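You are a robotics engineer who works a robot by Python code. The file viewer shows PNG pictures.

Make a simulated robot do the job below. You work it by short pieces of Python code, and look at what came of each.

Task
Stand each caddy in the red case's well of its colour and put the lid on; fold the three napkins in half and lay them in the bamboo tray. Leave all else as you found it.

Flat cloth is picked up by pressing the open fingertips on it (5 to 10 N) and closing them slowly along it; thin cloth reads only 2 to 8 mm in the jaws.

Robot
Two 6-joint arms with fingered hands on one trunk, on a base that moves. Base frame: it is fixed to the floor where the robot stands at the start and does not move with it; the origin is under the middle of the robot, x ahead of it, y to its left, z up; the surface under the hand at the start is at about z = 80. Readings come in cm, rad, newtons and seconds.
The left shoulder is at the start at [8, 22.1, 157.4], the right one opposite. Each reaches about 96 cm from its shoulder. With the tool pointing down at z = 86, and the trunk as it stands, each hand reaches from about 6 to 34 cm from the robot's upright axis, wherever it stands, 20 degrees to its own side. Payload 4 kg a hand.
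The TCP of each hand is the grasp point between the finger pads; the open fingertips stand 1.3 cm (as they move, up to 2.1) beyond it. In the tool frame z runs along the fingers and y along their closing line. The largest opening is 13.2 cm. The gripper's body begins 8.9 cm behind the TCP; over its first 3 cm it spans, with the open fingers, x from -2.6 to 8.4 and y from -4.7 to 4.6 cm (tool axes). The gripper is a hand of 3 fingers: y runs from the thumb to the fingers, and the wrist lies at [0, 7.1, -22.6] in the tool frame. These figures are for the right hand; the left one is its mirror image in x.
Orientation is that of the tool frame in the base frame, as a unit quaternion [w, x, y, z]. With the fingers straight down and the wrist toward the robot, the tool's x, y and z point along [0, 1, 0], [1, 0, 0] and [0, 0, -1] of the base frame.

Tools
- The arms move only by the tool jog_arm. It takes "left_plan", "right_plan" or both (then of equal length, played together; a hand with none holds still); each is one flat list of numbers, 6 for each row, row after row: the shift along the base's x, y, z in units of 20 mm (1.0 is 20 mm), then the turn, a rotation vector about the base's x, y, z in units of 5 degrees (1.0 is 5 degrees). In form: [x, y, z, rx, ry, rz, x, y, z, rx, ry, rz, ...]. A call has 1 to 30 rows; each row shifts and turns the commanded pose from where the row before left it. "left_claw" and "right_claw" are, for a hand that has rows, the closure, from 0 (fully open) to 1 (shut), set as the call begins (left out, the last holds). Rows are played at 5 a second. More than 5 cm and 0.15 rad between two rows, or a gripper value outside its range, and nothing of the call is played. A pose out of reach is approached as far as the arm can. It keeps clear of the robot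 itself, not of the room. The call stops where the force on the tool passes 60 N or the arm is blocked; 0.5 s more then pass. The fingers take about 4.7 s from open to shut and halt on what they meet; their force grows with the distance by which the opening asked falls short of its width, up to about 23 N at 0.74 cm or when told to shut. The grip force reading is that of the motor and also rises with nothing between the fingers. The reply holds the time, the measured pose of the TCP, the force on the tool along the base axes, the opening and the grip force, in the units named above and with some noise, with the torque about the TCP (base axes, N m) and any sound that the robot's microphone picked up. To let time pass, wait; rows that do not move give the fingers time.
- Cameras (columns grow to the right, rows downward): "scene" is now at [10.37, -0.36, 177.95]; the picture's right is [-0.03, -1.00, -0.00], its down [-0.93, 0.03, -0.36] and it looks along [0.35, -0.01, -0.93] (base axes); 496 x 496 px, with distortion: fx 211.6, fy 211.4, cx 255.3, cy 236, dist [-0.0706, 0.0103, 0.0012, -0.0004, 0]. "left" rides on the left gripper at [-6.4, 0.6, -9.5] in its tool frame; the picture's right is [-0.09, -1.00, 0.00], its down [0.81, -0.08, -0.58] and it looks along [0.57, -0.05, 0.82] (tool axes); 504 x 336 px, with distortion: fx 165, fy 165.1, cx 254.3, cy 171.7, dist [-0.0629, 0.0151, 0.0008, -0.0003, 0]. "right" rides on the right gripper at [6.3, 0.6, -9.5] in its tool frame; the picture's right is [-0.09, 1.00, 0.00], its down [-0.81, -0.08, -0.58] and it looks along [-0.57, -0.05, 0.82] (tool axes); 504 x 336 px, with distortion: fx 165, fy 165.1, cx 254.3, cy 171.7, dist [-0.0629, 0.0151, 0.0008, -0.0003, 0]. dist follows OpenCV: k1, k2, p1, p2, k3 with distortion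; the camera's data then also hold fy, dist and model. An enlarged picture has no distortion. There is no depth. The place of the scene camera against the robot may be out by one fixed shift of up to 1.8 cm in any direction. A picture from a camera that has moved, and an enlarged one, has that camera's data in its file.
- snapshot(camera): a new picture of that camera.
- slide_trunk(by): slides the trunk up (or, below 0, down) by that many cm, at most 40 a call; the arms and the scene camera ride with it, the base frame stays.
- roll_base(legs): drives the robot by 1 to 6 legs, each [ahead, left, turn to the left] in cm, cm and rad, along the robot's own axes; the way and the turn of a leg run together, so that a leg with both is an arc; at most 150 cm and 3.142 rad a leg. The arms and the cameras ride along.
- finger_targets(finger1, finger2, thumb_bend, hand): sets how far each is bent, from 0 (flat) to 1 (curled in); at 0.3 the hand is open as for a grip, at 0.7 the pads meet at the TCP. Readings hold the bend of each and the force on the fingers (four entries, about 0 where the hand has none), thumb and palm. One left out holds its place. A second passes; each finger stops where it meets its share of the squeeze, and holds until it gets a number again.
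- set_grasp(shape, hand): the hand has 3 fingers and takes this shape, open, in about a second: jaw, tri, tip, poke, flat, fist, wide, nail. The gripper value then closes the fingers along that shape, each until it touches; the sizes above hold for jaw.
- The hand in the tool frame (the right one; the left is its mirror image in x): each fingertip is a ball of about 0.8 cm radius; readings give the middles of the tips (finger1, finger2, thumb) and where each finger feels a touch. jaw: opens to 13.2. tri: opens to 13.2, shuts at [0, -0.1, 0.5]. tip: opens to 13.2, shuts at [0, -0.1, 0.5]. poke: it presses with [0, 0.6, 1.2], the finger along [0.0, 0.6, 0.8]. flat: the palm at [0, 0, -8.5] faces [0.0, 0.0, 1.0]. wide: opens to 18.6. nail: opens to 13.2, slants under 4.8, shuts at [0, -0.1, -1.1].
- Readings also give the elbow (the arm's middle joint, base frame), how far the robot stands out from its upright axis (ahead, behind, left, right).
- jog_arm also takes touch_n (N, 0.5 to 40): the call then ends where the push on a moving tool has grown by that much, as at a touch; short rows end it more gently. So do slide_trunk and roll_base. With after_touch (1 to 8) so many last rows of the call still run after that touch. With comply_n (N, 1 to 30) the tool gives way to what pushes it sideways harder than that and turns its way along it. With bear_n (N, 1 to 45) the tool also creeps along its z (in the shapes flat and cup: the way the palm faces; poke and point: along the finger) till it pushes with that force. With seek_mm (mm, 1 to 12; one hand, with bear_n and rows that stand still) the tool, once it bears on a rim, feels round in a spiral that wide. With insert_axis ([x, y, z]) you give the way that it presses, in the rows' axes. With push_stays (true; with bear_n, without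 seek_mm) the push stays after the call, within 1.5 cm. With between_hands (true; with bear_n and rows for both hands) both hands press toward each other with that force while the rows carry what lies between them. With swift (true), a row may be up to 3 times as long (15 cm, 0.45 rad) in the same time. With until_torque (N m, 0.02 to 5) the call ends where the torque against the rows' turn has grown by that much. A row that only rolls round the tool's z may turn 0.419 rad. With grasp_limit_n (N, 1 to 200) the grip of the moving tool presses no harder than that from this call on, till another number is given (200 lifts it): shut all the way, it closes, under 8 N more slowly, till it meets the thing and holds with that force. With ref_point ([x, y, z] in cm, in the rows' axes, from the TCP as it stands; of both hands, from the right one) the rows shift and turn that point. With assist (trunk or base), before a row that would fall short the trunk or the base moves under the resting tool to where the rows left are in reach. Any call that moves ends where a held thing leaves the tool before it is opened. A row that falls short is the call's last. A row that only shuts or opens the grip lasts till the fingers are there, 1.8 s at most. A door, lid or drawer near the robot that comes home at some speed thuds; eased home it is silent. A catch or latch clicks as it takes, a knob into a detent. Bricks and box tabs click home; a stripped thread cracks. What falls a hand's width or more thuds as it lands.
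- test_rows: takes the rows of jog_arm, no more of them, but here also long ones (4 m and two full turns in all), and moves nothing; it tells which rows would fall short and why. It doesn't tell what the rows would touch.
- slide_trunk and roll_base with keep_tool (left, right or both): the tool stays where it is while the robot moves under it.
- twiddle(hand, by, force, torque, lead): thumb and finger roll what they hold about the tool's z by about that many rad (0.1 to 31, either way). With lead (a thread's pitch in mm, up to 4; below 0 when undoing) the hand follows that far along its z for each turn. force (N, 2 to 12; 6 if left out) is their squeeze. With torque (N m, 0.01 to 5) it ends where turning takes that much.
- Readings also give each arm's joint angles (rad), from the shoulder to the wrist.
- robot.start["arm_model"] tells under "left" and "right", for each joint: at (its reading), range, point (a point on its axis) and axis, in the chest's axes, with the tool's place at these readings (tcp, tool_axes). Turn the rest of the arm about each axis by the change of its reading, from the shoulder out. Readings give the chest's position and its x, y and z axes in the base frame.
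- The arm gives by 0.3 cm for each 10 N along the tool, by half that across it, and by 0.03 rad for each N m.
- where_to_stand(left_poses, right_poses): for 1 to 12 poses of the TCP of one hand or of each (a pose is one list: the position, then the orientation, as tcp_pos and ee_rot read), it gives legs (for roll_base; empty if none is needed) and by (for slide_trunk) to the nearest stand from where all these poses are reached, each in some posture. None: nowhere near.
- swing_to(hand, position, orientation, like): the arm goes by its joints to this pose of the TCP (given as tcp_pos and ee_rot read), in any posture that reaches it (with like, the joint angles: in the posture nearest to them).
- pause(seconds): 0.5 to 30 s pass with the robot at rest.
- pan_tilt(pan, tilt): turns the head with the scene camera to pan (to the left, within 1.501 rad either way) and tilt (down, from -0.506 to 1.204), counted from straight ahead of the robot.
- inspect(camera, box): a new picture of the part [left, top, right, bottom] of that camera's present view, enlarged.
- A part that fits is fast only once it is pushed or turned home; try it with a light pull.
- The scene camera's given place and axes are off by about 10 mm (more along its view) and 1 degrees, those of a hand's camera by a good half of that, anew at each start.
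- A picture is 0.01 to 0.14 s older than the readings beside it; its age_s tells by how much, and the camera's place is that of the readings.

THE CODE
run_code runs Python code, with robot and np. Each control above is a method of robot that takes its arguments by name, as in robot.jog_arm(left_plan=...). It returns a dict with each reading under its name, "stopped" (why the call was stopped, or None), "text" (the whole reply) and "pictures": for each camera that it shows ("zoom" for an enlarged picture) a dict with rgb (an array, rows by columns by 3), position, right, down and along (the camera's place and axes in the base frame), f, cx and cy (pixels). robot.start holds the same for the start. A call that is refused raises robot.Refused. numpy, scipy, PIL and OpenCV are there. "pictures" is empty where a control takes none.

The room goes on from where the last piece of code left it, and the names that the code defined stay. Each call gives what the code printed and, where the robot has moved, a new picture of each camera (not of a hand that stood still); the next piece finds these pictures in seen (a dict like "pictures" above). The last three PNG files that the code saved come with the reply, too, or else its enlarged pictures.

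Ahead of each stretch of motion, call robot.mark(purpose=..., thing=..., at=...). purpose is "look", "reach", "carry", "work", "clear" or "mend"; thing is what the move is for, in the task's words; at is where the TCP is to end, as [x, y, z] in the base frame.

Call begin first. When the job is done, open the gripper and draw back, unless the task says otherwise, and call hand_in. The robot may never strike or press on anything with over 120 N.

Request:
begin()

```text
The code runs in /workdir/runs/start0.
clock: 0.0
left_tcp_pos: [62.01, 7.33, 99.32]
left_ee_rot: [-0.001, 0.708, 0.706, -0.001]
left_wrist_force: [0.0, 0.0, 0.0]
left_moment: [0.0, 0.0, 0.0]
left_width: 13.19
left_grasp_force: 0.0
left_shape: jaw
left_bend: [0.3, 0.3, 0.3]
left_finger forces: [0.0, 0.0, 0.0, 0.0, 0.0, 0.0]
left_fingertips: [[-1.13, 7.4, 0.43], [1.2, 7.3, 0.51], [0.0, -7.5, 0.39]]
left_joint angles: [-0.237, 0.853, 0.0, 0.426, 0.162, -1.957, 0.244]
left_elbow: [37.9, 14.9, 135.6]
right_tcp_pos: [53.97, -41.37, 94.29]
right_ee_rot: [-0.001, 0.707, 0.707, 0.0]
right_wrist_force: [0.0, 0.0, 0.0]
right_moment: [0.0, 0.0, 0.0]
right_width: 13.19
right_grasp_force: 0.2
right_shape: jaw
right_bend: [0.3, 0.3, 0.3]
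right_finger forces: [0.0, 0.0, 0.0, 0.1, 0.0, 0.0]
right_fingertips: [[1.18, 7.4, 0.48], [-1.26, 7.4, 0.43], [0.09, -7.52, 0.41]]
right_joint angles: [0.349, 0.567, 0.0, 0.798, -0.246, -2.019, -0.382]
right_elbow: [30.0, -30.1, 127.8]
trunk travel left (down, up): [-82.6, 1.4]
robot x, y, heading: [-0.15, -0.03, 0.0]
stands out: [75.0, 29.0, 31.0, 46.0]
chest position: [0.55, -0.15, 157.36]
chest axes: [[1.0, 0.0, -0.0035], [0.0, 1.0, 0.0009], [0.0035, -0.0009, 1.0]]
head pan, tilt: [-0.028, 1.204]
at 0 s; pictures: scene, right, left
```

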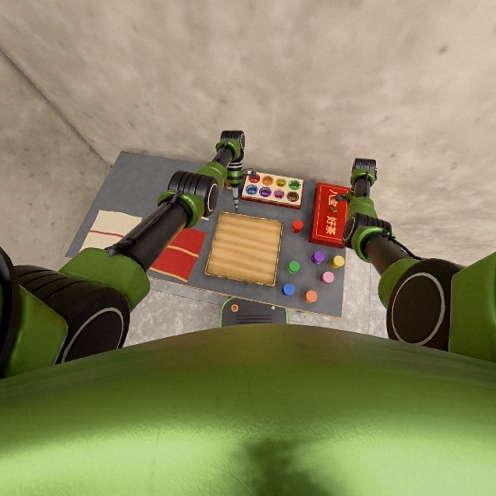

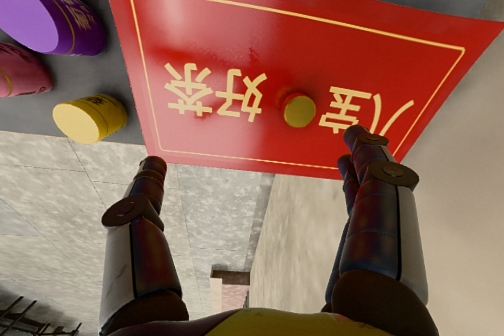

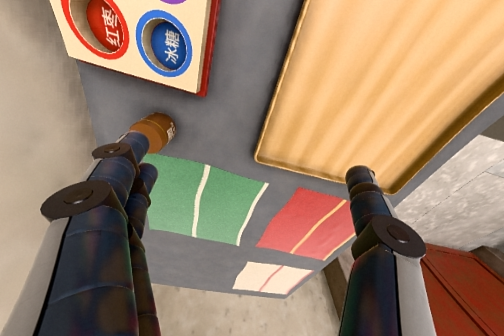

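```python
import numpy as np, cv2
from PIL import Image
s=robot.start
print(s.keys())
for k,p in s['pictures'].items():
    print(k,{a:(b if a!='rgb' else b.shape) for a,b in p.items()})
print(s['arm_model'])
z1=robot.inspect(camera='scene',box=[230,160,370,320])
z2=robot.inspect(camera='scene',box=[60,140,240,320])
z3=robot.inspect(camera='scene',box=[235,160,315,220])
for z in (z1,z2,z3):
    print({a:(b if a!='rgb' else b.shape) for a,b in z['pictures']['zoom'].items()})
print(z1['text'])
```

```text
dict_keys(['stopped', 'text', 'clock', 'left_tcp_pos', 'left_ee_rot', 'left_wrist_force', 'left_moment', 'left_width', 'left_grasp_force', 'left_shape', 'left_bend', 'left_finger forces', 'left_fingertips', 'left_joint angles', 'left_elbow', 'right_tcp_pos', 'right_ee_rot', 'right_wrist_force', 'right_moment', 'right_width', 'right_grasp_force', 'right_shape', 'right_bend', 'right_finger forces', 'right_fingertips', 'right_joint angles', 'right_elbow', 'trunk travel left (down, up)', 'robot x, y, heading', 'stands out', 'chest position', 'chest axes', 'head pan, tilt', 'pictures', 'arm_model'])
scene {'position': array([ 10.37,  -0.36, 177.95]), 'right': array([-2.810e-02, -9.996e-01, -8.000e-04]), 'down': array([-0.9344,  0.0266, -0.3551]), 'along': array([ 0.355 , -0.0092, -0.9348]), 'f': 211.6, 'cx': 255.3, 'cy': 236.0, 'fy': 211.4, 'dist': array([-0.0706,  0.0103,  0.0012, -0.0004,  0.    ]), 'model': 'radial', 'age_s': 0.024, 'rgb': (496, 496, 3)}
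right {'position': array([ 54.54, -35.08, 103.81]), 'right': array([ 0.9957, -0.0928, -0.003 ]), 'down': array([-0.0743, -0.8162,  0.573 ]), 'along': array([-0.0556, -0.5702, -0.8195]), 'f': 165.0, 'cx': 254.3, 'cy': 171.7, 'fy': 165.1, 'dist': array([-0.0629,  0.0151,  0.0008, -0.0003,  0.    ]), 'model': 'radial', 'age_s': 0.037, 'rgb': (336, 504, 3)}
left {'position': array([ 62.56,   0.91, 108.78]), 'right': array([-0.9958, -0.092 ,  0.0015]), 'down': array([-0.0742,  0.8134,  0.5769]), 'along': array([-0.0543,  0.5743, -0.8168]), 'f': 165.0, 'cx': 254.3, 'cy': 171.7, 'fy': 165.1, 'dist': array([-0.0629,  0.0151,  0.0008, -0.0003,  0.    ]), 'model': 'radial', 'age_s': 0.034, 'rgb': (336, 504, 3)}
{'left': {'at': [-0.23719, 0.85382, 0.0, 0.42516, 0.16284, -1.95634, 0.24417], 'range': [[-1.8675, 1.8675], [-1.15192, 2.16421], [0.0, 0.0], [0.03491, 2.56563], [-2.86234, 2.86234], [-2.00713, 2.00713], [-3.00197, 3.00197]], 'point': [[7.41, 22.24, 10.38], [7.45, 22.23, 0.02], [15.72, 20.23, -7.34], [37.43, 14.98, -21.65], [46.58, 12.77, -28.4], [68.25, 7.53, -35.01], [63.78, 7.53, -40.39]], 'axis': [[-0.0035, 0.0009, 1.0], [-0.2349, -0.972, 0.0001], [0.0, 0.0, 0.0], [-0.2349, -0.972, 0.0001], [-0.9319, 0.2253, 0.2841], [-0.1871, -0.97, 0.1555], [0.6383, 0.0003, 0.7698]], 'slides': [False, False, False, False, False, False, False], 'tcp': [61.31, 7.51, -57.61], 'tool_axes': [[0.001, 1.0, -0.0012], [1.0, -0.001, 0.0058], [0.0058, -0.0012, -1.0]]}, 'right': {'at': [0.34994, 0.56776, 0.0, 0.79744, -0.24574, -2.0197, -0.38135], 'range': [[-1.8675, 1.8675], [-1.15192, 2.16421], [0.0, 0.0], [0.03491, 2.56563], [-2.86234, 2.86234], [-2.00713, 2.00713], [-3.00197, 3.00197]], 'point': [[7.41, -21.92, 10.42], [7.45, -21.93, 0.06], [13.17, -24.02, -9.4], [29.5, -29.97, -29.43], [38.86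, -33.38, -35.34], [60.27, -41.19, -40.0], [55.79, -41.19, -45.39]], 'axis': [[0.0035, -0.0009, -1.0], [-0.3428, -0.9394, -0.0003], [0.0, 0.0, 0.0], [-0.3428, -0.9394, -0.0003], [0.9204, -0.3358, -0.2005], [-0.2867, -0.928, 0.238], [-0.6391, 0.0001, -0.7691]], 'slides': [False, False, False, False, False, False, False], 'tcp': [53.3, -41.19, -62.6], 'tool_axes': [[0.0004, 1.0, -0.0002], [1.0, -0.0004, 0.0048], [0.0048, -0.0002, -1.0]]}}
{'position': array([ 10.37,  -0.36, 177.95]), 'right': array([-2.810e-02, -9.996e-01, -8.000e-04]), 'down': array([-0.9344,  0.0266, -0.3551]), 'along': array([ 0.355 , -0.0092, -0.9348]), 'f': 634.9, 'cx': 108.5, 'cy': 235.9, 'age_s': 0.024, 'rgb': (496, 496, 3)}
{'position': array([ 10.37,  -0.36, 177.95]), 'right': array([-2.810e-02, -9.996e-01, -8.000e-04]), 'down': array([-0.9344,  0.0266, -0.3551]), 'along': array([ 0.355 , -0.0092, -0.9348]), 'f': 538.4, 'cx': 534.9, 'cy': 265.9, 'age_s': 0.024, 'rgb': (496, 496, 3)}
{'position': array([ 10.37,  -0.36, 177.95]), 'right': array([-2.810e-02, -9.996e-01, -8.000e-04]), 'down': array([-0.9344,  0.0266, -0.3551]), 'along': array([ 0.355 , -0.0092, -0.9348]), 'f': 1293.7, 'cx': 125.1, 'cy': 533.2, 'age_s': 0.024, 'rgb': (496, 496, 3)}
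3.00 times; it has an f, cx and cy of its own
at 0 s; pictures: 002_zoom.png, 003_zoom.png, 004_zoom.png
```

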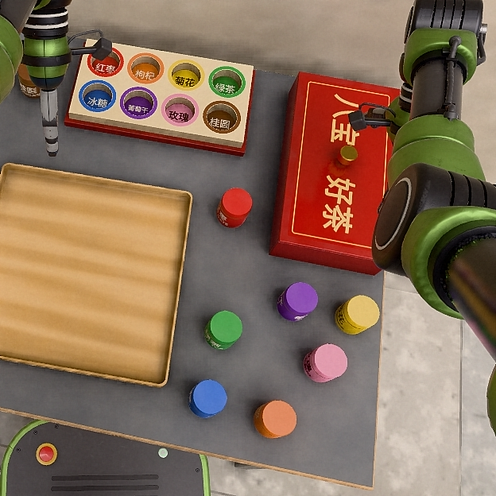

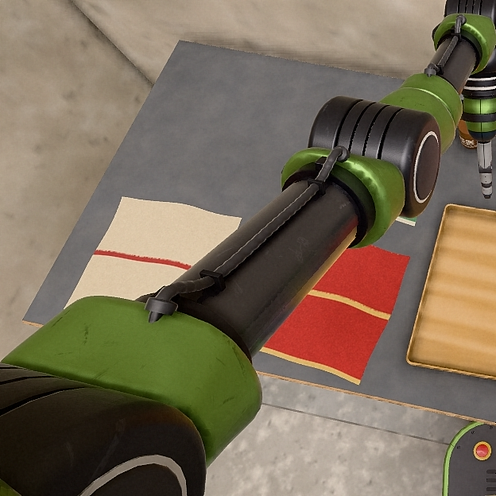

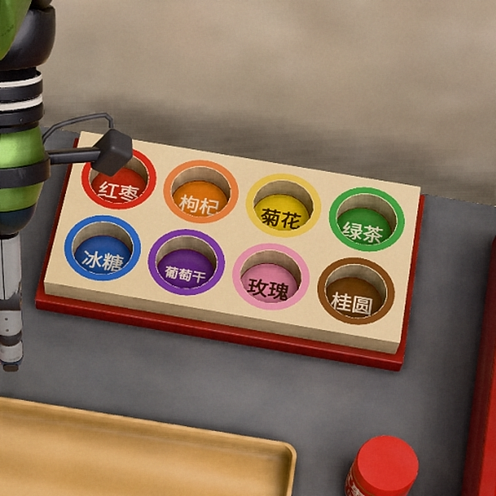

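```python
def ray(p,u,v):
    fx=p['f']; fy=p.get('fy',fx)
    if 'dist' in p and p['dist'] is not None:
        K=np.array([[fx,0,p['cx']],[0,fy,p['cy']],[0,0,1.]])
        x,y=cv2.undistortPointsIter(np.array([[[u,v]]],float),K,np.array(p['dist'],float),None,None,(3,100,1e-9))[0,0]
    else:
        x,y=(u-p['cx'])/fx,(v-p['cy'])/fy
    d=np.array(p['right'])*x+np.array(p['down'])*y+np.array(p['along'])
    return np.array(p['position'],float),d/np.linalg.norm(d)
def onz(p,u,v,z):
    o,d=ray(p,u,v); return o+d*(z-o[2])/d[2]
def proj(p,P):
    P=np.atleast_2d(np.array(P,float))-np.array(p['position'])
    M=np.linalg.inv(np.array([p['right'],p['down'],p['along']]).T)
    c=P@M.T; x=c[:,0]/c[:,2]; y=c[:,1]/c[:,2]
    if 'dist' in p and p['dist'] is not None:
        k1,k2,p1,p2,k3=p['dist']; r2=x*x+y*y; f=1+k1*r2+k2*r2**2+k3*r2**3
        x,y=x*f+2*p1*x*y+p2*(r2+2*x*x), y*f+p1*(r2+2*y*y)+2*p2*x*y
    return np.stack([p['f']*x+p['cx'],p.get('fy',p['f'])*y+p['cy']],1)
def tri(obs):
    A=np.zeros((3,3));b=np.zeros(3)
    rs=[ray(*o) for o in obs]
    for o,d in rs:
        M=np.eye(3)-np.outer(d,d);A+=M;b+=M@o
    P=np.linalg.solve(A,b)
    return P,[round(float(np.linalg.norm(np.cross(P-o,d))),2) for o,d in rs]
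def zoom(cam,box):
    return robot.inspect(camera=cam,box=box)['pictures']['zoom']
def save(name,img,scale=1):
    im=Image.fromarray(np.asarray(img).astype(np.uint8))
    if scale!=1: im=im.resize((int(im.width*scale),int(im.height*scale)),Image.LANCZOS)
    im.save(name)
np.set_printoptions(precision=2,suppress=True,linewidth=160)
Z1=z1['pictures']['zoom'];Z2=z2['pictures']['zoom'];Z3=z3['pictures']['zoom']
S0=s['pictures']['scene'];L0=s['pictures']['left'];R0=s['pictures']['right']
Z4=zoom('scene',[275,230,355,310])
ZL=zoom('left',[40,0,280,160])
ZR=zoom('right',[0,0,240,160])
for z in (Z4,ZL,ZR): print(z['rgb'].shape,z['f'],z['cx'],z['cy'])
```

```text
(496, 496, 3) 1272.7 -118.7 38.5
(332, 504, 3) 318.8 446.8 354.4
(332, 504, 3) 317.4 525.4 354.1
at 0 s; pictures: 005_zoom.png, 006_zoom.png, 007_zoom.png
```

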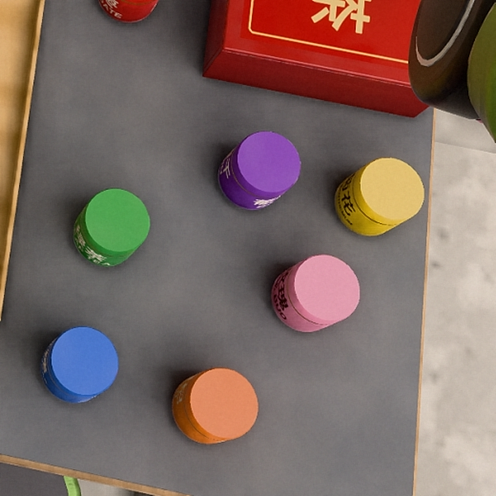

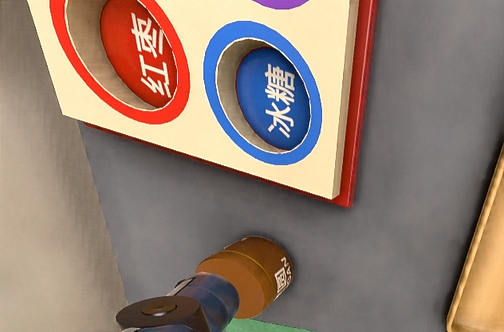

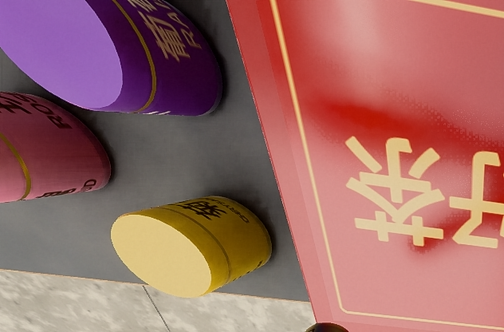

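```python
print('case NL',tri([(Z3,44,283),(ZL,334,199)]))
print('case FL',tri([(Z3,81,131),(ZL,62,114)]))
print('base NL',tri([(Z3,36,296),(ZL,349,207)]))
print('blue',tri([(Z3,102,250),(ZL,263,98)]))
print('yellow top',tri([(Z4,392,190),(ZR,160,257)]))
print('knob',tri([(Z1,349,154),(R0,299,111)]))
print('tray FL',tri([(Z2,446,205),(L0,255,160)]))
print('tray NL',tri([(Z2,408,362),(L0,393,194)]))
print('red nap',tri([(Z2,410,256),(L0,298,187)]))
print('green nap',tri([(Z2,415,224),(L0,269,183)]))
print('cream FL',tri([(Z2,122,197),(L0,233,289)]))
print('cream FR',tri([(Z2,241,217),(L0,247,262)]))
print('table NL',tri([(Z2,23,319),(L0,284,297)]))
Z5=zoom('scene',[300,175,370,255])
ZL2=zoom('left',[130,140,370,310])
ZR2=zoom('right',[110,0,504,200])
```

```text
case NL (array([70.59,  5.57, 81.46]), [0.61, 0.61])
case FL (array([73.27,  1.4 , 97.68]), [0.15, 0.15])
base NL (array([69.69,  6.25, 80.78]), [0.54, 0.54])
blue (array([78.35,  0.08, 73.9 ]), [0.1, 0.1])
yellow top (array([ 32.43, -39.05,  85.2 ]), [0.05, 0.05])
knob (array([ 58.59, -40.45,  86.02]), [0.39, 0.39])
tray FL (array([60.63, 16.44, 82.11]), [0.53, 0.53])
tray NL (array([29.15, 22.11, 82.6 ]), [0.4, 0.4])
red nap (array([50.39, 23.35, 80.75]), [0.51, 0.51])
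green nap (array([57.06, 22.56, 81.13]), [0.46, 0.46])
cream FL (array([64.1 , 81.22, 81.86]), [0.08, 0.08])
cream FR (array([59.47, 57.01, 81.5 ]), [0.41, 0.41])
table NL (array([39.36, 94.48, 80.41]), [0.17, 0.17])
at 0 s; pictures: 008_zoom.png, 009_zoom.png, 010_zoom.png
```

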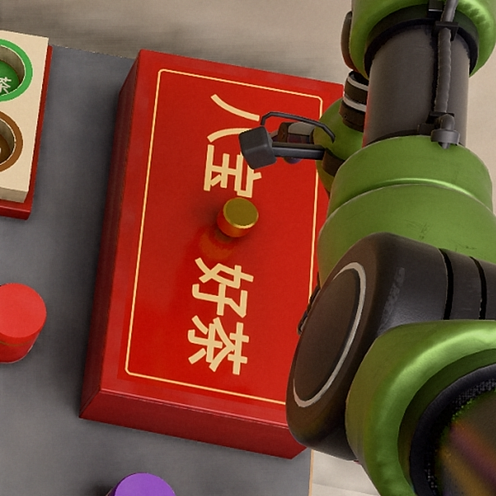

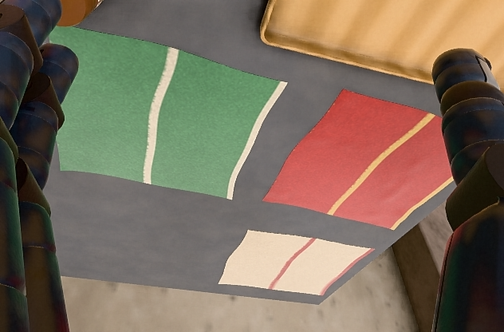

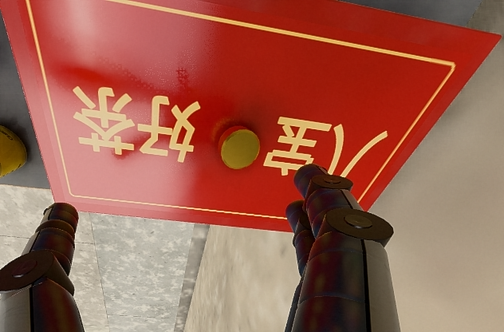

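```python
print('table corners',[onz(*a,80) for a in [(Z2,180,41),(Z2,23,319),(Z1,373,487),(Z1,386,250)]])
for n,(u,v) in dict(green=(117,221),purple=(268,163),yellow=(392,190),pink=(327,288),blue=(84,361),orange=(224,402)).items():
    print(n,onz(Z4,u,v,85.5))
print('red',onz(Z3,387,465,85.5))
print('brown',onz(ZL,232,280,85.5), onz(ZL,255,262,80))
print('diam',np.linalg.norm(onz(Z4,51,361,85.5)-onz(Z4,118,361,85.5)))
W3=dict(red=(119,178),orange=(201,191),yellow=(283,204),green=(367,218),blue=(102,249),purple=(186,262),pink=(271,276),brown=(356,290))
for n,(u,v) in W3.items(): print('well',n,onz(Z3,u,v,84))
print('well L', onz(ZL,263,98,84))
print('well diam',np.linalg.norm(onz(Z3,241,272,84)-onz(Z3,301,280,84)))
print('case top',[onz(Z3,*a,84) for a in [(44,283),(81,131),(420,186),(397,342)]])
print('case base',[onz(Z3,*a,80) for a in [(36,306),(400,371)]])
print('lid top',[onz(Z5,*a,87) for a in [(141,49),(100,390)]],'bottom',[onz(Z5,*a,80) for a in [(121,90),(80,416),(291,459)]])
print('lid R',[onz(ZR2 if 0 else R0,*a,87) for a in [(149,163),(380,184),(503,25)]])
print('knob',onz(R0,299,111,90),onz(Z5,240,212,90))
print('tray',[onz(*a,82) for a in [(Z2,446,205),(Z2,408,362),(Z1,192,192),(Z1,165,386)]])
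print('green',[onz(ZL2,*a,80) for a in [(286,82),(231,199),(60,168),(50,27),(175,48),(147,183)]])
print('red',[onz(ZL2,*a,80) for a in [(343,89),(262,201),(393,229),(331,214)]],[onz(Z2,*a,80) for a in [(410,256),(359,384),(388,318)]])
print('cream',[onz(ZL2,*a,80) for a in [(247,230),(219,283),(322,296),(374,248)]],[onz(Z2,*a,80) for a in [(122,197),(241,217),(94,251)]])
```

```text
table corners [array([105.57,  79.23,  80.  ]), array([39.64, 95.04, 80.  ]), array([  7.98, -38.16,  80.  ]), array([ 43.81, -46.63,  80.  ])]
green [ 30.61 -18.22  85.5 ]
purple [ 34.68 -29.94  85.5 ]
yellow [ 32.36 -38.87  85.5 ]
pink [ 25.28 -32.94  85.5 ]
blue [ 20.63 -14.94  85.5 ]
orange [ 17.56 -24.51  85.5 ]
red [ 50.59 -21.85  85.5 ]
brown [78.06 11.82 85.5 ] [79.11 12.42 80.  ]
diam 4.748037263173471
well red [79.   -1.68 84.  ]
well orange [77.46 -8.73 84.  ]
well yellow [ 75.93 -15.71  84.  ]
well green [ 74.31 -22.79  84.  ]
well blue [71.86 -0.05 84.  ]
well purple [70.38 -7.11 84.  ]
well pink [ 68.81 -14.19  84.  ]
well brown [ 67.25 -21.2   84.  ]
well L [73.76  0.39 84.  ]
well diam 5.0701146899705005
case top [array([68.67,  4.88, 84.  ]), array([84.04,  1.53, 84.  ]), array([ 77.43, -27.68,  84.  ]), array([ 62.24, -24.12,  84.  ])]
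case base [array([68.87,  5.81, 80.  ]), array([ 61.65, -25.1 ,  80.  ])]
lid top [array([ 73.86, -34.55,  87.  ]), array([ 43.31, -27.28,  87.  ])] bottom [array([ 74.44, -34.79,  80.  ]), array([ 43.64, -27.45,  80.  ]), array([ 39.52, -43.94,  80.  ])]
lid R [array([ 40.63, -44.29,  87.  ]), array([ 70.18, -50.33,  87.  ]), array([ 74.14, -34.54,  87.  ])]
knob [ 57.82 -38.97  90.  ] [ 56.59 -39.07  90.  ]
tray [array([60.28, 16.04, 82.  ]), array([29.1 , 21.86, 82.  ]), array([ 54.21, -15.38,  82.  ]), array([22.76, -9.01, 82.  ])]
green [array([57.25, 24.01, 80.  ]), array([62.96, 50.19, 80.  ]), array([89.36, 43.98, 80.  ]), array([83.44, 18.8 , 80.  ]), array([70.32, 20.28, 80.  ]), array([76.57, 46.76, 80.  ])]
red [array([50.08, 24.48, 80.  ]), array([57.66, 50.33, 80.  ]), array([32.07, 57.67, 80.  ]), array([44.97, 53.42, 80.  ])] [array([50.34, 23.09, 80.  ]), array([25.77, 30.91, 80.  ]), array([37.89, 26.54, 80.  ])]
cream [array([59.55, 60.5 , 80.  ]), array([64.47, 86.35, 80.  ]), array([38.37, 92.38, 80.  ]), array([33.28, 65.57, 80.  ])] [array([65.05, 82.74, 80.  ]), array([59.8 , 57.63, 80.  ]), array([53.17, 85.33, 80.  ])]
at 0 s; pictures: none, as the robot has not moved
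```

```python
from scipy.spatial.transform import Rotation as Rot
from scipy.optimize import least_squares
AM=s['arm_model']
def q2R(q): return Rot.from_quat([q[1],q[2],q[3],q[0]]).as_matrix()
def R2q(R):
    x,y,z,w=Rot.from_matrix(R).as_quat(); return [w,x,y,z]
def rv(v): return Rot.from_rotvec(v).as_matrix()
def _rod(a,t):
    K=np.array([[0,-a[2],a[1]],[a[2],0,-a[0]],[-a[1],a[0],0]]); return np.eye(3)+np.sin(t)*K+(1-np.cos(t))*K@K
def fk(h,q,pts=False):
    m=AM[h]; R=np.eye(3); t=np.zeros(3); P=[]
    for i in range(7):
        a=np.array(m['axis'][i],float); p=np.array(m['point'][i],float)
        P.append(R@p+t)
        if np.linalg.norm(a)<.5: continue
        Ri=_rod(a/np.linalg.norm(a),q[i]-m['at'][i]); t=R@(p-Ri@p)+t; R=R@Ri
    T=R@np.array(m['tcp'])+t; RR=R@np.array(m['tool_axes']).T
    return (T,RR,np.array(P)) if pts else (T,RR)
JI=[0,1,3,4,5,6]
def ik(h,P,R,chest,Rc,q0):
    Pc=Rc.T@(np.array(P)-chest); Rt=Rc.T@R
    rg=np.array(AM[h]['range'])[JI]
    def f(x):
        q=np.zeros(7);q[JI]=x;T,RR=fk(h,q)
        return np.r_[T-Pc,30*Rot.from_matrix(RR@Rt.T).as_rotvec()]
    x0=np.clip(np.array(q0)[JI],rg[:,0]+1e-3,rg[:,1]-1e-3)
    r=least_squares(f,x0,bounds=(rg[:,0],rg[:,1]),max_nfev=60)
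    q=np.zeros(7);q[JI]=r.x
    return q,np.linalg.norm(r.fun),np.min(np.minimum(r.x-rg[:,0],rg[:,1]-r.x))
RD=np.array([[0,1,0],[1,0,0],[0,0,-1.]]).T
def Rz(d): return rv([0,0,np.radians(d)])
def Ry(d): return rv([0,np.radians(d),0])
def Rx(d): return rv([np.radians(d),0,0])
def down(yaw): return Rz(yaw)@RD
ch=np.array(s['chest position']);Rc=np.array(s['chest axes']).T
print(ch+Rc@fk('right',s['right_joint angles'])[0])
pts=dict(orange=(17.5,-24.5,84),blue=(20.6,-15,84),yel=(32.4,-39,84),red=(50.6,-22,84),wR=(79,-1.7,85),wRh=(79,-1.7,95),wG=(74,-23,85),wBr=(67,-21,85),knob=(57.5,-39,89),lidc=(73,-11.4,100))
for dz in (-10,-20,-30,-40):
  for yaw in (-60,-13,30,77):
    out=[]
    for n,P in pts.items():
        q,e,m=ik('right',P,down(yaw),ch+[0,0,dz],Rc,s['right_joint angles'])
        out.append(f"{n}:{'X%.0f'%e if e>.2 else '%.2f'%m}")
    print(dz,yaw,' '.join(out))
```

```text
[ 53.63 -41.24  94.51]
-10 -60 orange:X1 blue:0.23 yel:X6 red:0.07 wR:X11 wRh:X8 wG:X7 wBr:X2 knob:X1 lidc:X1
-10 -13 orange:X3 blue:X2 yel:X6 red:X4 wR:X14 wRh:X11 wG:X9 wBr:X4 knob:X2 lidc:X4
-10 30 orange:X1 blue:X5 yel:0.03 red:X3 wR:X14 wRh:X11 wG:X8 wBr:X3 knob:0.01 lidc:X4
-10 77 orange:0.20 blue:X2 yel:0.52 red:0.21 wR:X12 wRh:X9 wG:X5 wBr:X1 knob:0.39 lidc:X1
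-20 -60 orange:X5 blue:0.01 yel:X12 red:X5 wR:X8 wRh:X5 wG:X3 wBr:0.10 knob:X7 lidc:0.04
-20 -13 orange:X8 blue:X7 yel:X12 red:X11 wR:X11 wRh:X8 wG:X5 wBr:0.07 knob:X6 lidc:X2
-20 30 orange:X5 blue:X10 yel:X5 red:X11 wR:X11 wRh:X9 wG:X5 wBr:0.03 knob:X7 lidc:X2
-20 77 orange:X0 blue:X6 yel:0.30 red:X0 wR:X9 wRh:X6 wG:X2 wBr:0.20 knob:0.17 lidc:0.03
-30 -60 orange:X9 blue:X4 yel:X25 red:X10 wR:X5 wRh:X3 wG:X0 wBr:X4 knob:X10 lidc:X2
-30 -13 orange:X12 blue:X11 yel:X18 red:X15 wR:X8 wRh:X7 wG:X3 wBr:X2 knob:X10 lidc:X5
-30 30 orange:X9 blue:X14 yel:X10 red:X15 wR:X9 wRh:X7 wG:X2 wBr:X3 knob:X10 lidc:X6
-30 77 orange:X5 blue:X10 yel:0.06 red:X6 wR:X6 wRh:X5 wG:0.21 wBr:X0 knob:X0 lidc:X2
-40 -60 orange:X17 blue:X12 yel:X31 red:X19 wR:X3 wRh:X3 wG:X1 wBr:X7 knob:X13 lidc:X2
-40 -13 orange:X20 blue:X18 yel:X31 red:X21 wR:X7 wRh:X7 wG:X4 wBr:X8 knob:X16 lidc:X10
-40 30 orange:X17 blue:X21 yel:X15 red:X20 wR:X7 wRh:X8 wG:X2 wBr:X7 knob:X13 lidc:X10
-40 77 orange:X14 blue:X17 yel:X4 red:X11 wR:X5 wRh:X4 wG:0.01 wBr:X5 knob:X5 lidc:X2
at 0 s; pictures: none, as the robot has not moved
```

```python
def aik(h,P,R,chest,Rc):
    """all analytic solutions (spherical wrist), polished numerically"""
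    sg=1 if h=='left' else -1
    out=[]
    m=AM[h]
    T0,R0_,P0=fk(h,m['at'],True)
    wt=R0_.T@(P0[5]-T0)
    W=Rc.T@(np.array(P)+R@wt-chest); Rt=Rc.T@R
    def f(x):
        q=np.array(m['at']);q[[0,1,3]]=x; return fk(h,q,True)[2][5]-W
    sh=P0[1]; d=W-sh; az=np.arctan2(d[1],d[0])
    l1=np.linalg.norm(P0[3]-P0[1]);l2=np.linalg.norm(P0[5]-P0[3]);D=np.linalg.norm(d)
    if D>l1+l2+1: return []
    r=least_squares(f,[az*sg,0.4,1.0],max_nfev=30)
    if np.linalg.norm(r.fun)>.05: return []
    q=np.array(m['at']);q[[0,1,3]]=r.x
    for s4,s5,s6 in [(0,-1,0),(0,1,0),(0,-1,3),(0,1,3),(1.5,1,1.5),(-1.5,1,-1.5),(1.5,-1,-1.5),(-1.5,-1,1.5)]:
        def g(x):
            qq=q.copy();qq[4:]=x; return Rot.from_matrix(fk(h,qq)[1]@Rt.T).as_rotvec()
        r2=least_squares(g,[s4,s5,s6],max_nfev=30)
        if np.linalg.norm(r2.fun)<1e-3:
            x=(r2.x+np.pi)%(2*np.pi)-np.pi
            for xx in (x,(np.array([x[0]+np.pi,-x[1],x[2]+np.pi])+np.pi)%(2*np.pi)-np.pi):
                qq=q.copy();qq[4:]=xx
                rg=np.array(m['range'])[JI]; out.append((qq,np.min(np.minimum(qq[JI]-rg[:,0],rg[:,1]-qq[JI]))))
            break
    return sorted(out,key=lambda a:a[0][5])
T0,R0_,P0=fk('right',AM['right']['at'],True);print(np.linalg.norm(P0[3]-P0[1]),np.linalg.norm(P0[5]-P0[3]))
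for dz in (-10,-20,-30):
  for yaw in (-150,-120,-90,60,90,120,150,180):
    out=[]
    for n,P in pts.items():
        so=aik('right',P,down(yaw),ch+[0,0,dz],Rc)
        out.append(f"{n}:{'--------' if not so else '%.1f/%.1f'%(so[0][1],so[1][1])}")
    print(dz,yaw,' '.join(out))
```

```text
37.68957680844931 34.41520303586774
-10 -150 orange:0.3/0.3 blue:-0.1/-0.3 yel:0.6/0.4 red:0.6/0.2 wR:-------- wRh:-------- wG:0.3/0.3 wBr:0.6/0.2 knob:0.7/0.3 lidc:0.3/0.0
-10 -120 orange:0.3/0.3 blue:0.4/0.4 yel:0.2/0.2 red:0.7/0.4 wR:-------- wRh:-------- wG:-------- wBr:0.8/0.4 knob:0.4/0.4 lidc:0.7/0.3
-10 -90 orange:0.1/0.1 blue:0.5/0.4 yel:-0.0/-0.0 red:0.3/0.3 wR:-------- wRh:-------- wG:-------- wBr:0.5/0.4 knob:0.2/0.2 lidc:0.5/0.4
-10 60 orange:0.1/0.1 blue:-0.2/-0.2 yel:0.3/0.3 red:0.1/0.1 wR:-------- wRh:-------- wG:-------- wBr:-------- knob:0.2/0.2 lidc:--------
-10 90 orange:0.3/0.3 blue:-0.0/-0.0 yel:0.7/0.4 red:0.3/0.3 wR:-------- wRh:-------- wG:-------- wBr:0.4/0.4 knob:0.5/0.4 lidc:0.4/0.4
-10 120 orange:0.3/0.3 blue:0.2/0.2 yel:0.6/0.2 red:0.7/0.4 wR:-------- wRh:-------- wG:-------- wBr:0.8/0.4 knob:0.8/0.2 lidc:0.5/0.4
-10 150 orange:0.2/0.2 blue:0.5/0.4 yel:0.0/-0.2 red:0.6/0.2 wR:-------- wRh:-------- wG:0.3/0.3 wBr:0.7/0.2 knob:0.1/-0.1 lidc:0.7/0.2
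-10 180 orange:0.2/0.2 blue:0.4/0.4 yel:0.6/0.3 red:-0.1/-0.3 wR:-------- wRh:-------- wG:-0.1/-0.3 wBr:-0.1/-0.3 knob:0.3/0.0 lidc:0.1/-0.1
-20 -150 orange:0.1/0.1 blue:-0.1/-0.3 yel:0.3/0.3 red:0.5/0.1 wR:-------- wRh:0.2/-0.1 wG:0.6/0.2 wBr:0.5/0.1 knob:0.5/0.3 lidc:0.2/-0.0
-20 -120 orange:0.1/0.1 blue:0.1/0.1 yel:0.0/0.0 red:0.4/0.4 wR:-------- wRh:0.4/0.3 wG:0.7/0.4 wBr:0.6/0.4 knob:0.2/0.2 lidc:0.5/0.3
-20 -90 orange:-0.1/-0.1 blue:0.2/0.2 yel:-0.3/-0.3 red:0.1/0.1 wR:-------- wRh:-------- wG:-------- wBr:0.3/0.3 knob:-0.1/-0.1 lidc:0.2/0.2
-20 60 orange:-0.2/-0.2 blue:-0.4/-0.4 yel:0.1/0.1 red:-0.2/-0.2 wR:-------- wRh:-------- wG:-------- wBr:0.1/0.1 knob:0.0/0.0 lidc:0.1/0.1
-20 90 orange:0.1/0.1 blue:-0.2/-0.2 yel:0.4/0.4 red:0.1/0.1 wR:-------- wRh:-------- wG:-------- wBr:0.3/0.3 knob:0.3/0.3 lidc:0.1/0.1
-20 120 orange:0.1/0.1 blue:0.0/0.0 yel:0.3/0.1 red:0.4/0.4 wR:-------- wRh:-------- wG:0.7/0.4 wBr:0.6/0.4 knob:0.6/0.2 lidc:0.3/0.3
-20 150 orange:0.1/0.1 blue:0.2/0.2 yel:-0.0/-0.2 red:0.5/0.1 wR:-------- wRh:0.3/0.3 wG:0.5/0.1 wBr:0.5/0.1 knob:0.1/-0.1 lidc:0.5/0.2
-20 180 orange:0.1/0.1 blue:0.1/0.1 yel:0.4/0.2 red:-0.1/-0.3 wR:-------- wRh:0.2/-0.0 wG:-0.1/-0.3 wBr:-0.1/-0.3 knob:0.2/-0.0 lidc:0.0/-0.2
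-30 -150 orange:-0.2/-0.2 blue:-0.2/-0.3 yel:0.1/0.1 red:0.4/0.1 wR:0.2/-0.1 wRh:0.1/-0.1 wG:0.4/0.1 wBr:0.4/0.1 knob:0.3/0.3 lidc:0.2/-0.0
-30 -120 orange:-0.1/-0.1 blue:-0.2/-0.2 yel:-0.2/-0.2 red:0.2/0.2 wR:0.4/0.3 wRh:0.7/0.2 wG:0.5/0.4 wBr:0.4/0.3 knob:0.0/0.0 lidc:0.3/0.3
-30 -90 orange:-0.4/-0.4 blue:-0.1/-0.1 yel:-0.5/-0.5 red:-0.1/-0.1 wR:-------- wRh:-------- wG:0.3/0.3 wBr:0.1/0.1 knob:-0.2/-0.2 lidc:0.1/0.1
-30 60 orange:-0.4/-0.4 blue:-0.7/-0.7 yel:-0.1/-0.1 red:-0.4/-0.4 wR:-------- wRh:-------- wG:-------- wBr:-0.2/-0.2 knob:-0.2/-0.2 lidc:-0.2/-0.2
-30 90 orange:-0.1/-0.1 blue:-0.5/-0.5 yel:0.2/0.2 red:-0.1/-0.1 wR:-------- wRh:-------- wG:0.3/0.3 wBr:0.1/0.1 knob:0.1/0.1 lidc:-0.0/-0.0
-30 120 orange:-0.2/-0.2 blue:-0.2/-0.2 yel:0.1/0.1 red:0.2/0.2 wR:-------- wRh:-------- wG:0.5/0.3 wBr:0.4/0.4 knob:0.3/0.2 lidc:0.2/0.2
-30 150 orange:-0.2/-0.2 blue:-0.1/-0.1 yel:-0.0/-0.2 red:0.4/0.1 wR:0.3/0.3 wRh:0.7/0.3 wG:0.4/0.1 wBr:0.4/0.1 knob:0.0/-0.1 lidc:0.4/0.2
-30 180 orange:-0.2/-0.2 blue:-0.2/-0.2 yel:0.1/0.1 red:-0.1/-0.3 wR:0.2/-0.0 wRh:0.2/-0.1 wG:-0.1/-0.3 wBr:-0.1/-0.3 knob:0.2/-0.0 lidc:0.0/-0.2
at 0 s; pictures: none, as the robot has not moved
```

```python
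def _n(v): v=np.array(v,float); return v/np.linalg.norm(v)
def _ang(ax,a,b):
    a=a-ax*(ax@a);b=b-ax*(ax@b); return np.arctan2(ax@np.cross(a,b),a@b)
def wrap(x): return (x+np.pi)%(2*np.pi)-np.pi
KM={}
for h in ('left','right'):
    m=AM[h];T0,R0_,P0=fk(h,m['at'],True)
    ax=[_n(a) if np.linalg.norm(a)>.5 else None for a in m['axis']]
    KM[h]=dict(wt=R0_.T@(P0[5]-T0),R0=R0_,P=P0,ax=ax,at=np.array(m['at']),rg=np.array(m['range']))
def fik(h,P,R,chest,Rc,sgn=-1):
    k=KM[h];ax=k['ax'];P0=k['P'];at=k['at']
    W=Rc.T@(np.array(P,float)+R@k['wt']-chest);Rt=Rc.T@R
    sh=P0[1];d=W-sh;D=np.linalg.norm(d)
    u=P0[3]-sh;f=P0[5]-P0[3];l1=np.linalg.norm(u);l2=np.linalg.norm(f)
    c=(D*D-l1*l1-l2*l2)/(2*l1*l2)
    if c>1: return None,-(D-l1-l2)/10-0.01
    if c<-1: return None,-1
    e0=_ang(ax[3],u,f); d3=np.arccos(c)*np.sign(e0)-e0
    d0=_ang(ax[0],P0[5]-sh,d)
    A0=_rod(ax[0],d0);A3=_rod(ax[3],d3)
    d1=_ang(ax[1],u+A3@f,A0.T@d)
    Rf=A0@_rod(ax[1],d1)@A3
    Rw=Rf.T@Rt@k['R0'].T
    a6=Rw@ax[6];q5=sgn*np.arccos(np.clip(ax[4]@a6,-1,1))
    A5=_rod(ax[5],q5-at[5]);d4=_ang(ax[4],A5@ax[6],a6)
    R6=(_rod(ax[4],d4)@A5).T@Rw;d6=_ang(ax[6],ax[5],R6@ax[5])
    q=wrap(at+np.array([d0,d1,0,d3,d4,q5-at[5],d6]))
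    mg=np.minimum(q[JI]-k['rg'][JI,0],k['rg'][JI,1]-q[JI])
    return q,min(mg.min(),(l1+l2-D)/10)
q,m=fik('right',(50,-20,85),down(120),ch,Rc);print(q,m,ch+Rc@fk('right',q)[0])
q,m=fik('left',(50,20,85),down(-120),ch,Rc);print(q,m,ch+Rc@fk('left',q)[0])
CAD=dict(green=(30.6,-18.2),purple=(34.7,-29.9),yellow=(32.4,-38.9),pink=(25.3,-32.9),blue=(20.6,-14.9),orange=(17.6,-24.5),red=(50.6,-21.9),brown=(78.5,12))
WEL={n:onz(Z3,u,v,84)[:2]+[1,0] for n,(u,v) in W3.items()}
def stand(bx,by,hd,dz): 
    return np.array([bx,by,0])+Rz(hd)@np.array([.7,-.12,157.36+dz]),Rz(hd)@Rc
def best(h,xy,zs,st,yaws):
    b=[(min(fik(h,(*xy,z),down(y),*st)[1] for z in zs),y) for y in yaws]; return max(b)
res=[]
for bx,by in [(0,0),(3,0),(2,6),(5,6),(4,12),(7,12),(6,18),(9,18)]:
  for hd in (-13,0,12):
    for dz in (-16,-20,-24,-28):
        st=stand(bx,by,hd,dz)
        a={n:best('right',CAD[n],(84,92),st,range(80,171,15)) for n in ('blue','orange','yellow')}
        a.update({'w'+n:best('right',WEL[n],(85,92),st,range(90,181,15)) for n in ('red','orange','blue')})
        l={'Lc':best('left',CAD['brown'],(84,92),st,range(-200,-90,15)),'Lw':best('left',WEL['brown'],(85,92),st,range(-220,-90,15))}
        res.append((min(v[0] for v in a.values()),bx,by,hd,dz,a,l))
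for r in sorted(res,key=lambda r:-r[0])[:25]:
    print('%.2f'%r[0],r[1:5],{k:('%.2f'%v[0],v[1]) for k,v in {**r[5],**r[6]}.items()})
```

```text
[-0.21  0.1   0.    1.2  -0.73 -1.16 -1.63] 0.8444873945270208 [ 50. -20.  85.]
[-0.21  0.1   0.    1.2  -0.73 -1.16 -1.63] 0.84443383749948 [49.99 20.   85.  ]
0.03 (9, 18, -13, -16) {'blue': ('0.03', 80), 'orange': ('0.14', 170), 'yellow': ('0.50', 80), 'wred': ('0.20', 165), 'worange': ('0.29', 150), 'wblue': ('0.60', 135), 'Lc': ('0.56', -170), 'Lw': ('-0.40', -220)}
0.02 (4, 12, 0, -16) {'blue': ('0.02', 80), 'orange': ('0.06', 170), 'yellow': ('0.41', 80), 'wred': ('0.16', 165), 'worange': ('0.29', 150), 'wblue': ('0.64', 150), 'Lc': ('0.01', -185), 'Lw': ('-0.73', -220)}
0.02 (6, 18, 0, -16) {'blue': ('0.02', 170), 'orange': ('0.13', 155), 'yellow': ('0.50', 80), 'wred': ('0.32', 150), 'worange': ('0.41', 150), 'wblue': ('0.61', 135), 'Lc': ('-0.05', -185), 'Lw': ('-1.01', -220)}
0.00 (7, 12, -13, -16) {'blue': ('0.03', 95), 'orange': ('0.05', 170), 'yellow': ('0.42', 80), 'wred': ('0.00', 180), 'worange': ('0.17', 165), 'wblue': ('0.44', 150), 'Lc': ('0.54', -155), 'Lw': ('-0.10', -220)}
-0.00 (7, 12, 0, -16) {'blue': ('-0.00', 80), 'orange': ('0.01', 125), 'yellow': ('0.38', 170), 'wred': ('0.35', 165), 'worange': ('0.51', 150), 'wblue': ('0.63', 150), 'Lc': ('0.18', -170), 'Lw': ('-0.54', -220)}
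-0.00 (6, 18, 12, -16) {'blue': ('-0.00', 80), 'orange': ('0.06', 80), 'yellow': ('0.44', 80), 'wred': ('0.61', 135), 'worange': ('0.62', 135), 'wblue': ('0.56', 135), 'Lc': ('-0.44', -200), 'Lw': ('-1.38', -220)}
-0.01 (0, 0, 12, -16) {'blue': ('0.02', 140), 'orange': ('-0.01', 80), 'yellow': ('0.26', 80), 'wred': ('0.06', 180), 'worange': ('0.28', 165), 'wblue': ('0.52', 165), 'Lc': ('-0.52', -185), 'Lw': ('-0.72', -220)}
-0.01 (9, 18, 0, -16) {'blue': ('-0.01', 140), 'orange': ('0.07', 110), 'yellow': ('0.47', 155), 'wred': ('0.52', 150), 'worange': ('0.64', 135), 'wblue': ('0.56', 135), 'Lc': ('0.20', -185), 'Lw': ('-0.83', -220)}
-0.01 (5, 6, 0, -16) {'blue': ('0.00', 125), 'orange': ('-0.01', 80), 'yellow': ('0.30', 80), 'wred': ('0.14', 180), 'worange': ('0.33', 165), 'wblue': ('0.58', 150), 'Lc': ('0.19', -170), 'Lw': ('-0.29', -220)}
-0.01 (4, 12, 12, -16) {'blue': ('-0.01', 80), 'orange': ('0.02', 80), 'yellow': ('0.38', 155), 'wred': ('0.49', 150), 'worange': ('0.58', 135), 'wblue': ('0.59', 150), 'Lc': ('-0.42', -200), 'Lw': ('-1.12', -220)}
-0.02 (2, 6, 12, -16) {'blue': ('-0.02', 125), 'orange': ('-0.01', 80), 'yellow': ('0.30', 80), 'wred': ('0.30', 165), 'worange': ('0.46', 150), 'wblue': ('0.67', 150), 'Lc': ('-0.45', -200), 'Lw': ('-0.90', -220)}
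-0.03 (7, 12, 12, -16) {'blue': ('-0.03', 80), 'orange': ('-0.03', 80), 'yellow': ('0.34', 80), 'wred': ('0.62', 135), 'worange': ('0.65', 135), 'wblue': ('0.58', 150), 'Lc': ('-0.17', -200), 'Lw': ('-0.92', -220)}
-0.03 (3, 0, 12, -16) {'blue': ('-0.01', 170), 'orange': ('-0.03', 80), 'yellow': ('0.21', 80), 'wred': ('0.24', 165), 'worange': ('0.44', 150), 'wblue': ('0.63', 150), 'Lc': ('-0.26', -185), 'Lw': ('-0.50', -220)}
-0.05 (6, 18, -13, -20) {'blue': ('-0.05', 80), 'orange': ('0.04', 170), 'yellow': ('0.38', 155), 'wred': ('0.11', 165), 'worange': ('0.21', 150), 'wblue': ('0.53', 150), 'Lc': ('0.52', -170), 'Lw': ('-0.40', -220)}
-0.07 (6, 18, -13, -16) {'blue': ('0.06', 80), 'orange': ('0.14', 170), 'yellow': ('0.47', 80), 'wred': ('-0.07', 180), 'worange': ('0.09', 165), 'wblue': ('0.46', 150), 'Lc': ('0.35', -170), 'Lw': ('-0.56', -220)}
-0.07 (2, 6, 0, -16) {'blue': ('0.02', 125), 'orange': ('0.01', 80), 'yellow': ('0.35', 80), 'wred': ('-0.07', 180), 'worange': ('0.14', 165), 'wblue': ('0.44', 165), 'Lc': ('-0.02', -200), 'Lw': ('-0.50', -220)}
-0.08 (7, 12, -13, -20) {'blue': ('-0.08', 95), 'orange': ('-0.06', 170), 'yellow': ('0.32', 170), 'wred': ('0.13', 165), 'worange': ('0.27', 150), 'wblue': ('0.63', 150), 'Lc': ('0.61', -155), 'Lw': ('0.04', -205)}
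-0.08 (9, 18, 0, -20) {'blue': ('-0.08', 170), 'orange': ('-0.01', 140), 'yellow': ('0.39', 155), 'wred': ('0.60', 135), 'worange': ('0.62', 135), 'wblue': ('0.47', 150), 'Lc': ('0.31', -170), 'Lw': ('-0.67', -220)}
-0.09 (9, 18, -13, -20) {'blue': ('-0.09', 80), 'orange': ('0.04', 170), 'yellow': ('0.41', 155), 'wred': ('0.30', 150), 'worange': ('0.41', 150), 'wblue': ('0.55', 135), 'Lc': ('0.57', -155), 'Lw': ('-0.23', -220)}
-0.09 (4, 12, 0, -20) {'blue': ('-0.09', 80), 'orange': ('-0.04', 170), 'yellow': ('0.33', 80), 'wred': ('0.33', 165), 'worange': ('0.48', 150), 'wblue': ('0.59', 150), 'Lc': ('0.16', -185), 'Lw': ('-0.57', -220)}
-0.09 (6, 18, 0, -20) {'blue': ('-0.09', 170), 'orange': ('0.06', 170), 'yellow': ('0.42', 80), 'wred': ('0.50', 150), 'worange': ('0.57', 135), 'wblue': ('0.52', 135), 'Lc': ('0.15', -185), 'Lw': ('-0.85', -220)}
-0.10 (4, 12, -13, -20) {'blue': ('-0.04', 95), 'orange': ('-0.04', 80), 'yellow': ('0.37', 95), 'wred': ('-0.10', 180), 'worange': ('0.08', 165), 'wblue': ('0.37', 150), 'Lc': ('0.50', -155), 'Lw': ('-0.11', -220)}
-0.10 (2, 6, 0, -20) {'blue': ('-0.08', 110), 'orange': ('-0.10', 80), 'yellow': ('0.26', 80), 'wred': ('0.11', 180), 'worange': ('0.31', 165), 'wblue': ('0.52', 150), 'Lc': ('0.13', -170), 'Lw': ('-0.33', -220)}
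-0.11 (5, 6, 0, -20) {'blue': ('-0.11', 125), 'orange': ('-0.11', 170), 'yellow': ('0.21', 80), 'wred': ('0.32', 165), 'worange': ('0.50', 150), 'wblue': ('0.60', 150), 'Lc': ('0.35', -170), 'Lw': ('-0.12', -220)}
-0.11 (5, 6, -13, -20) {'blue': ('-0.06', 125), 'orange': ('-0.08', 80), 'yellow': ('0.26', 95), 'wred': ('-0.11', 180), 'worange': ('0.11', 165), 'wblue': ('0.41', 165), 'Lc': ('0.57', -155), 'Lw': ('0.25', -205)}
at 0 s; pictures: none, as the robot has not moved
```

```python
def ranges(h,xy,zs,b,yaws,th=0.05):
    ok=[dz for dz in range(0,-42,-2) if best(h,xy,zs,stand(*b,dz),yaws)[0]>th]
    return (ok[0],ok[-1]) if ok else None
for b in [(0,0,0),(3,0,0),(5,6,-13),(8,12,-13),(9,18,-13),(11,24,-13)]:
    print(b)
    for n in CAD:
        print('  ',n,'R',ranges('right',CAD[n],(84,91),b,range(90,171,20)),ranges('right',WEL[n],(85.5,93),b,range(110,171,20)),
              'L',ranges('left',CAD[n],(84,91),b,range(-230,-89,20)),ranges('left',WEL[n],(85.5,93),b,range(-210,-109,20)))
```

```text
(0, 0, 0)
   green R (0, -22) (-12, -40) L (0, -38) None
   purple R (0, -26) (-10, -40) L (-2, -40) (-16, -40)
   yellow R (0, -26) (-14, -40) L (-12, -40) None
   pink R (0, -20) (-4, -40) L (-2, -40) (-20, -40)
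   blue R (0, -16) (-14, -40) L (0, -34) (-14, -40)
   orange R (0, -14) (-20, -40) L (0, -38) (-34, -40)
   red R (0, -36) (-30, -40) L (-6, -40) (-30, -40)
   brown R None (-2, -40) L (-20, -40) (-28, -40)
(3, 0, 0)
   green R (0, -20) (-8, -40) L (0, -36) None
   purple R (0, -22) (-6, -40) L (0, -40) (-12, -40)
   yellow R (0, -24) (-10, -40) L (-10, -40) (-32, -40)
   pink R (0, -18) (-2, -40) L (-2, -40) (-16, -40)
   blue R (0, -16) (-10, -40) L (0, -34) (-10, -40)
   orange R (0, -14) (-14, -40) L (0, -38) (-26, -40)
   red R (0, -34) (-22, -40) L (-4, -40) (-22, -40)
   brown R (-36, -40) (0, -40) L (-16, -40) (-22, -40)
(5, 6, -13)
   green R (0, -22) (-14, -40) L (0, -38) (-28, -40)
   purple R (0, -28) (-8, -40) L (-2, -40) (-6, -40)
   yellow R (0, -30) (-14, -40) L (-12, -40) (-22, -40)
   pink R (0, -20) (-4, -40) L (-4, -40) (-8, -40)
   blue R (0, -16) (-12, -40) L (0, -34) (-4, -40)
   orange R (0, -14) (-18, -40) L (0, -38) (-16, -40)
   red R (0, -36) (-26, -40) L (-2, -40) (-12, -40)
   brown R (-40, -40) (-4, -40) L (-6, -40) (-14, -40)
(8, 12, -13)
   green R (0, -20) (-10, -40) L (0, -40) (-36, -40)
   purple R (0, -28) (-2, -40) L (-8, -40) (-6, -40)
   yellow R (0, -34) (-10, -40) L (-24, -40) (-24, -40)
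   pink R (0, -22) (0, -40) L (-12, -40) (-12, -40)
   blue R (0, -16) (-6, -40) L (0, -36) (-4, -40)
   orange R (0, -16) (-12, -40) L (-2, -40) (-18, -40)
   red R (0, -34) (-16, -40) L (-6, -40) (-14, -40)
   brown R (-22, -40) (0, -40) L (-4, -40) (-18, -40)
(9, 18, -13)
   green R (0, -20) (-10, -40) L (-2, -40) None
   purple R (0, -32) (-2, -40) L (-18, -40) (-12, -40)
   yellow R (0, -34) (-10, -40) L None (-34, -40)
   pink R (0, -28) (-2, -40) L (-22, -40) (-18, -40)
   blue R (0, -14) (-4, -40) L (0, -40) (-8, -40)
   orange R (0, -20) (-12, -40) L (-10, -40) (-24, -40)
   red R (0, -36) (-14, -40) L (-12, -40) (-18, -40)
   brown R (-16, -40) (0, -40) L (-6, -40) (-30, -40)
(11, 24, -13)
   green R (0, -22) (-10, -40) L (-8, -40) None
   purple R (0, -34) (0, -40) L (-30, -40) (-16, -40)
   yellow R (0, -36) (-8, -40) L None None
   pink R (0, -34) (0, -40) L None (-26, -40)
   blue R (0, -18) (0, -40) L (-4, -40) (-10, -40)
   orange R (0, -22) (-10, -40) L (-20, -40) (-30, -40)
   red R (0, -36) (-10, -40) L (-20, -40) (-20, -40)
   brown R (-12, -40) (0, -40) L (-8, -40) None
at 0 s; pictures: none, as the robot has not moved
```

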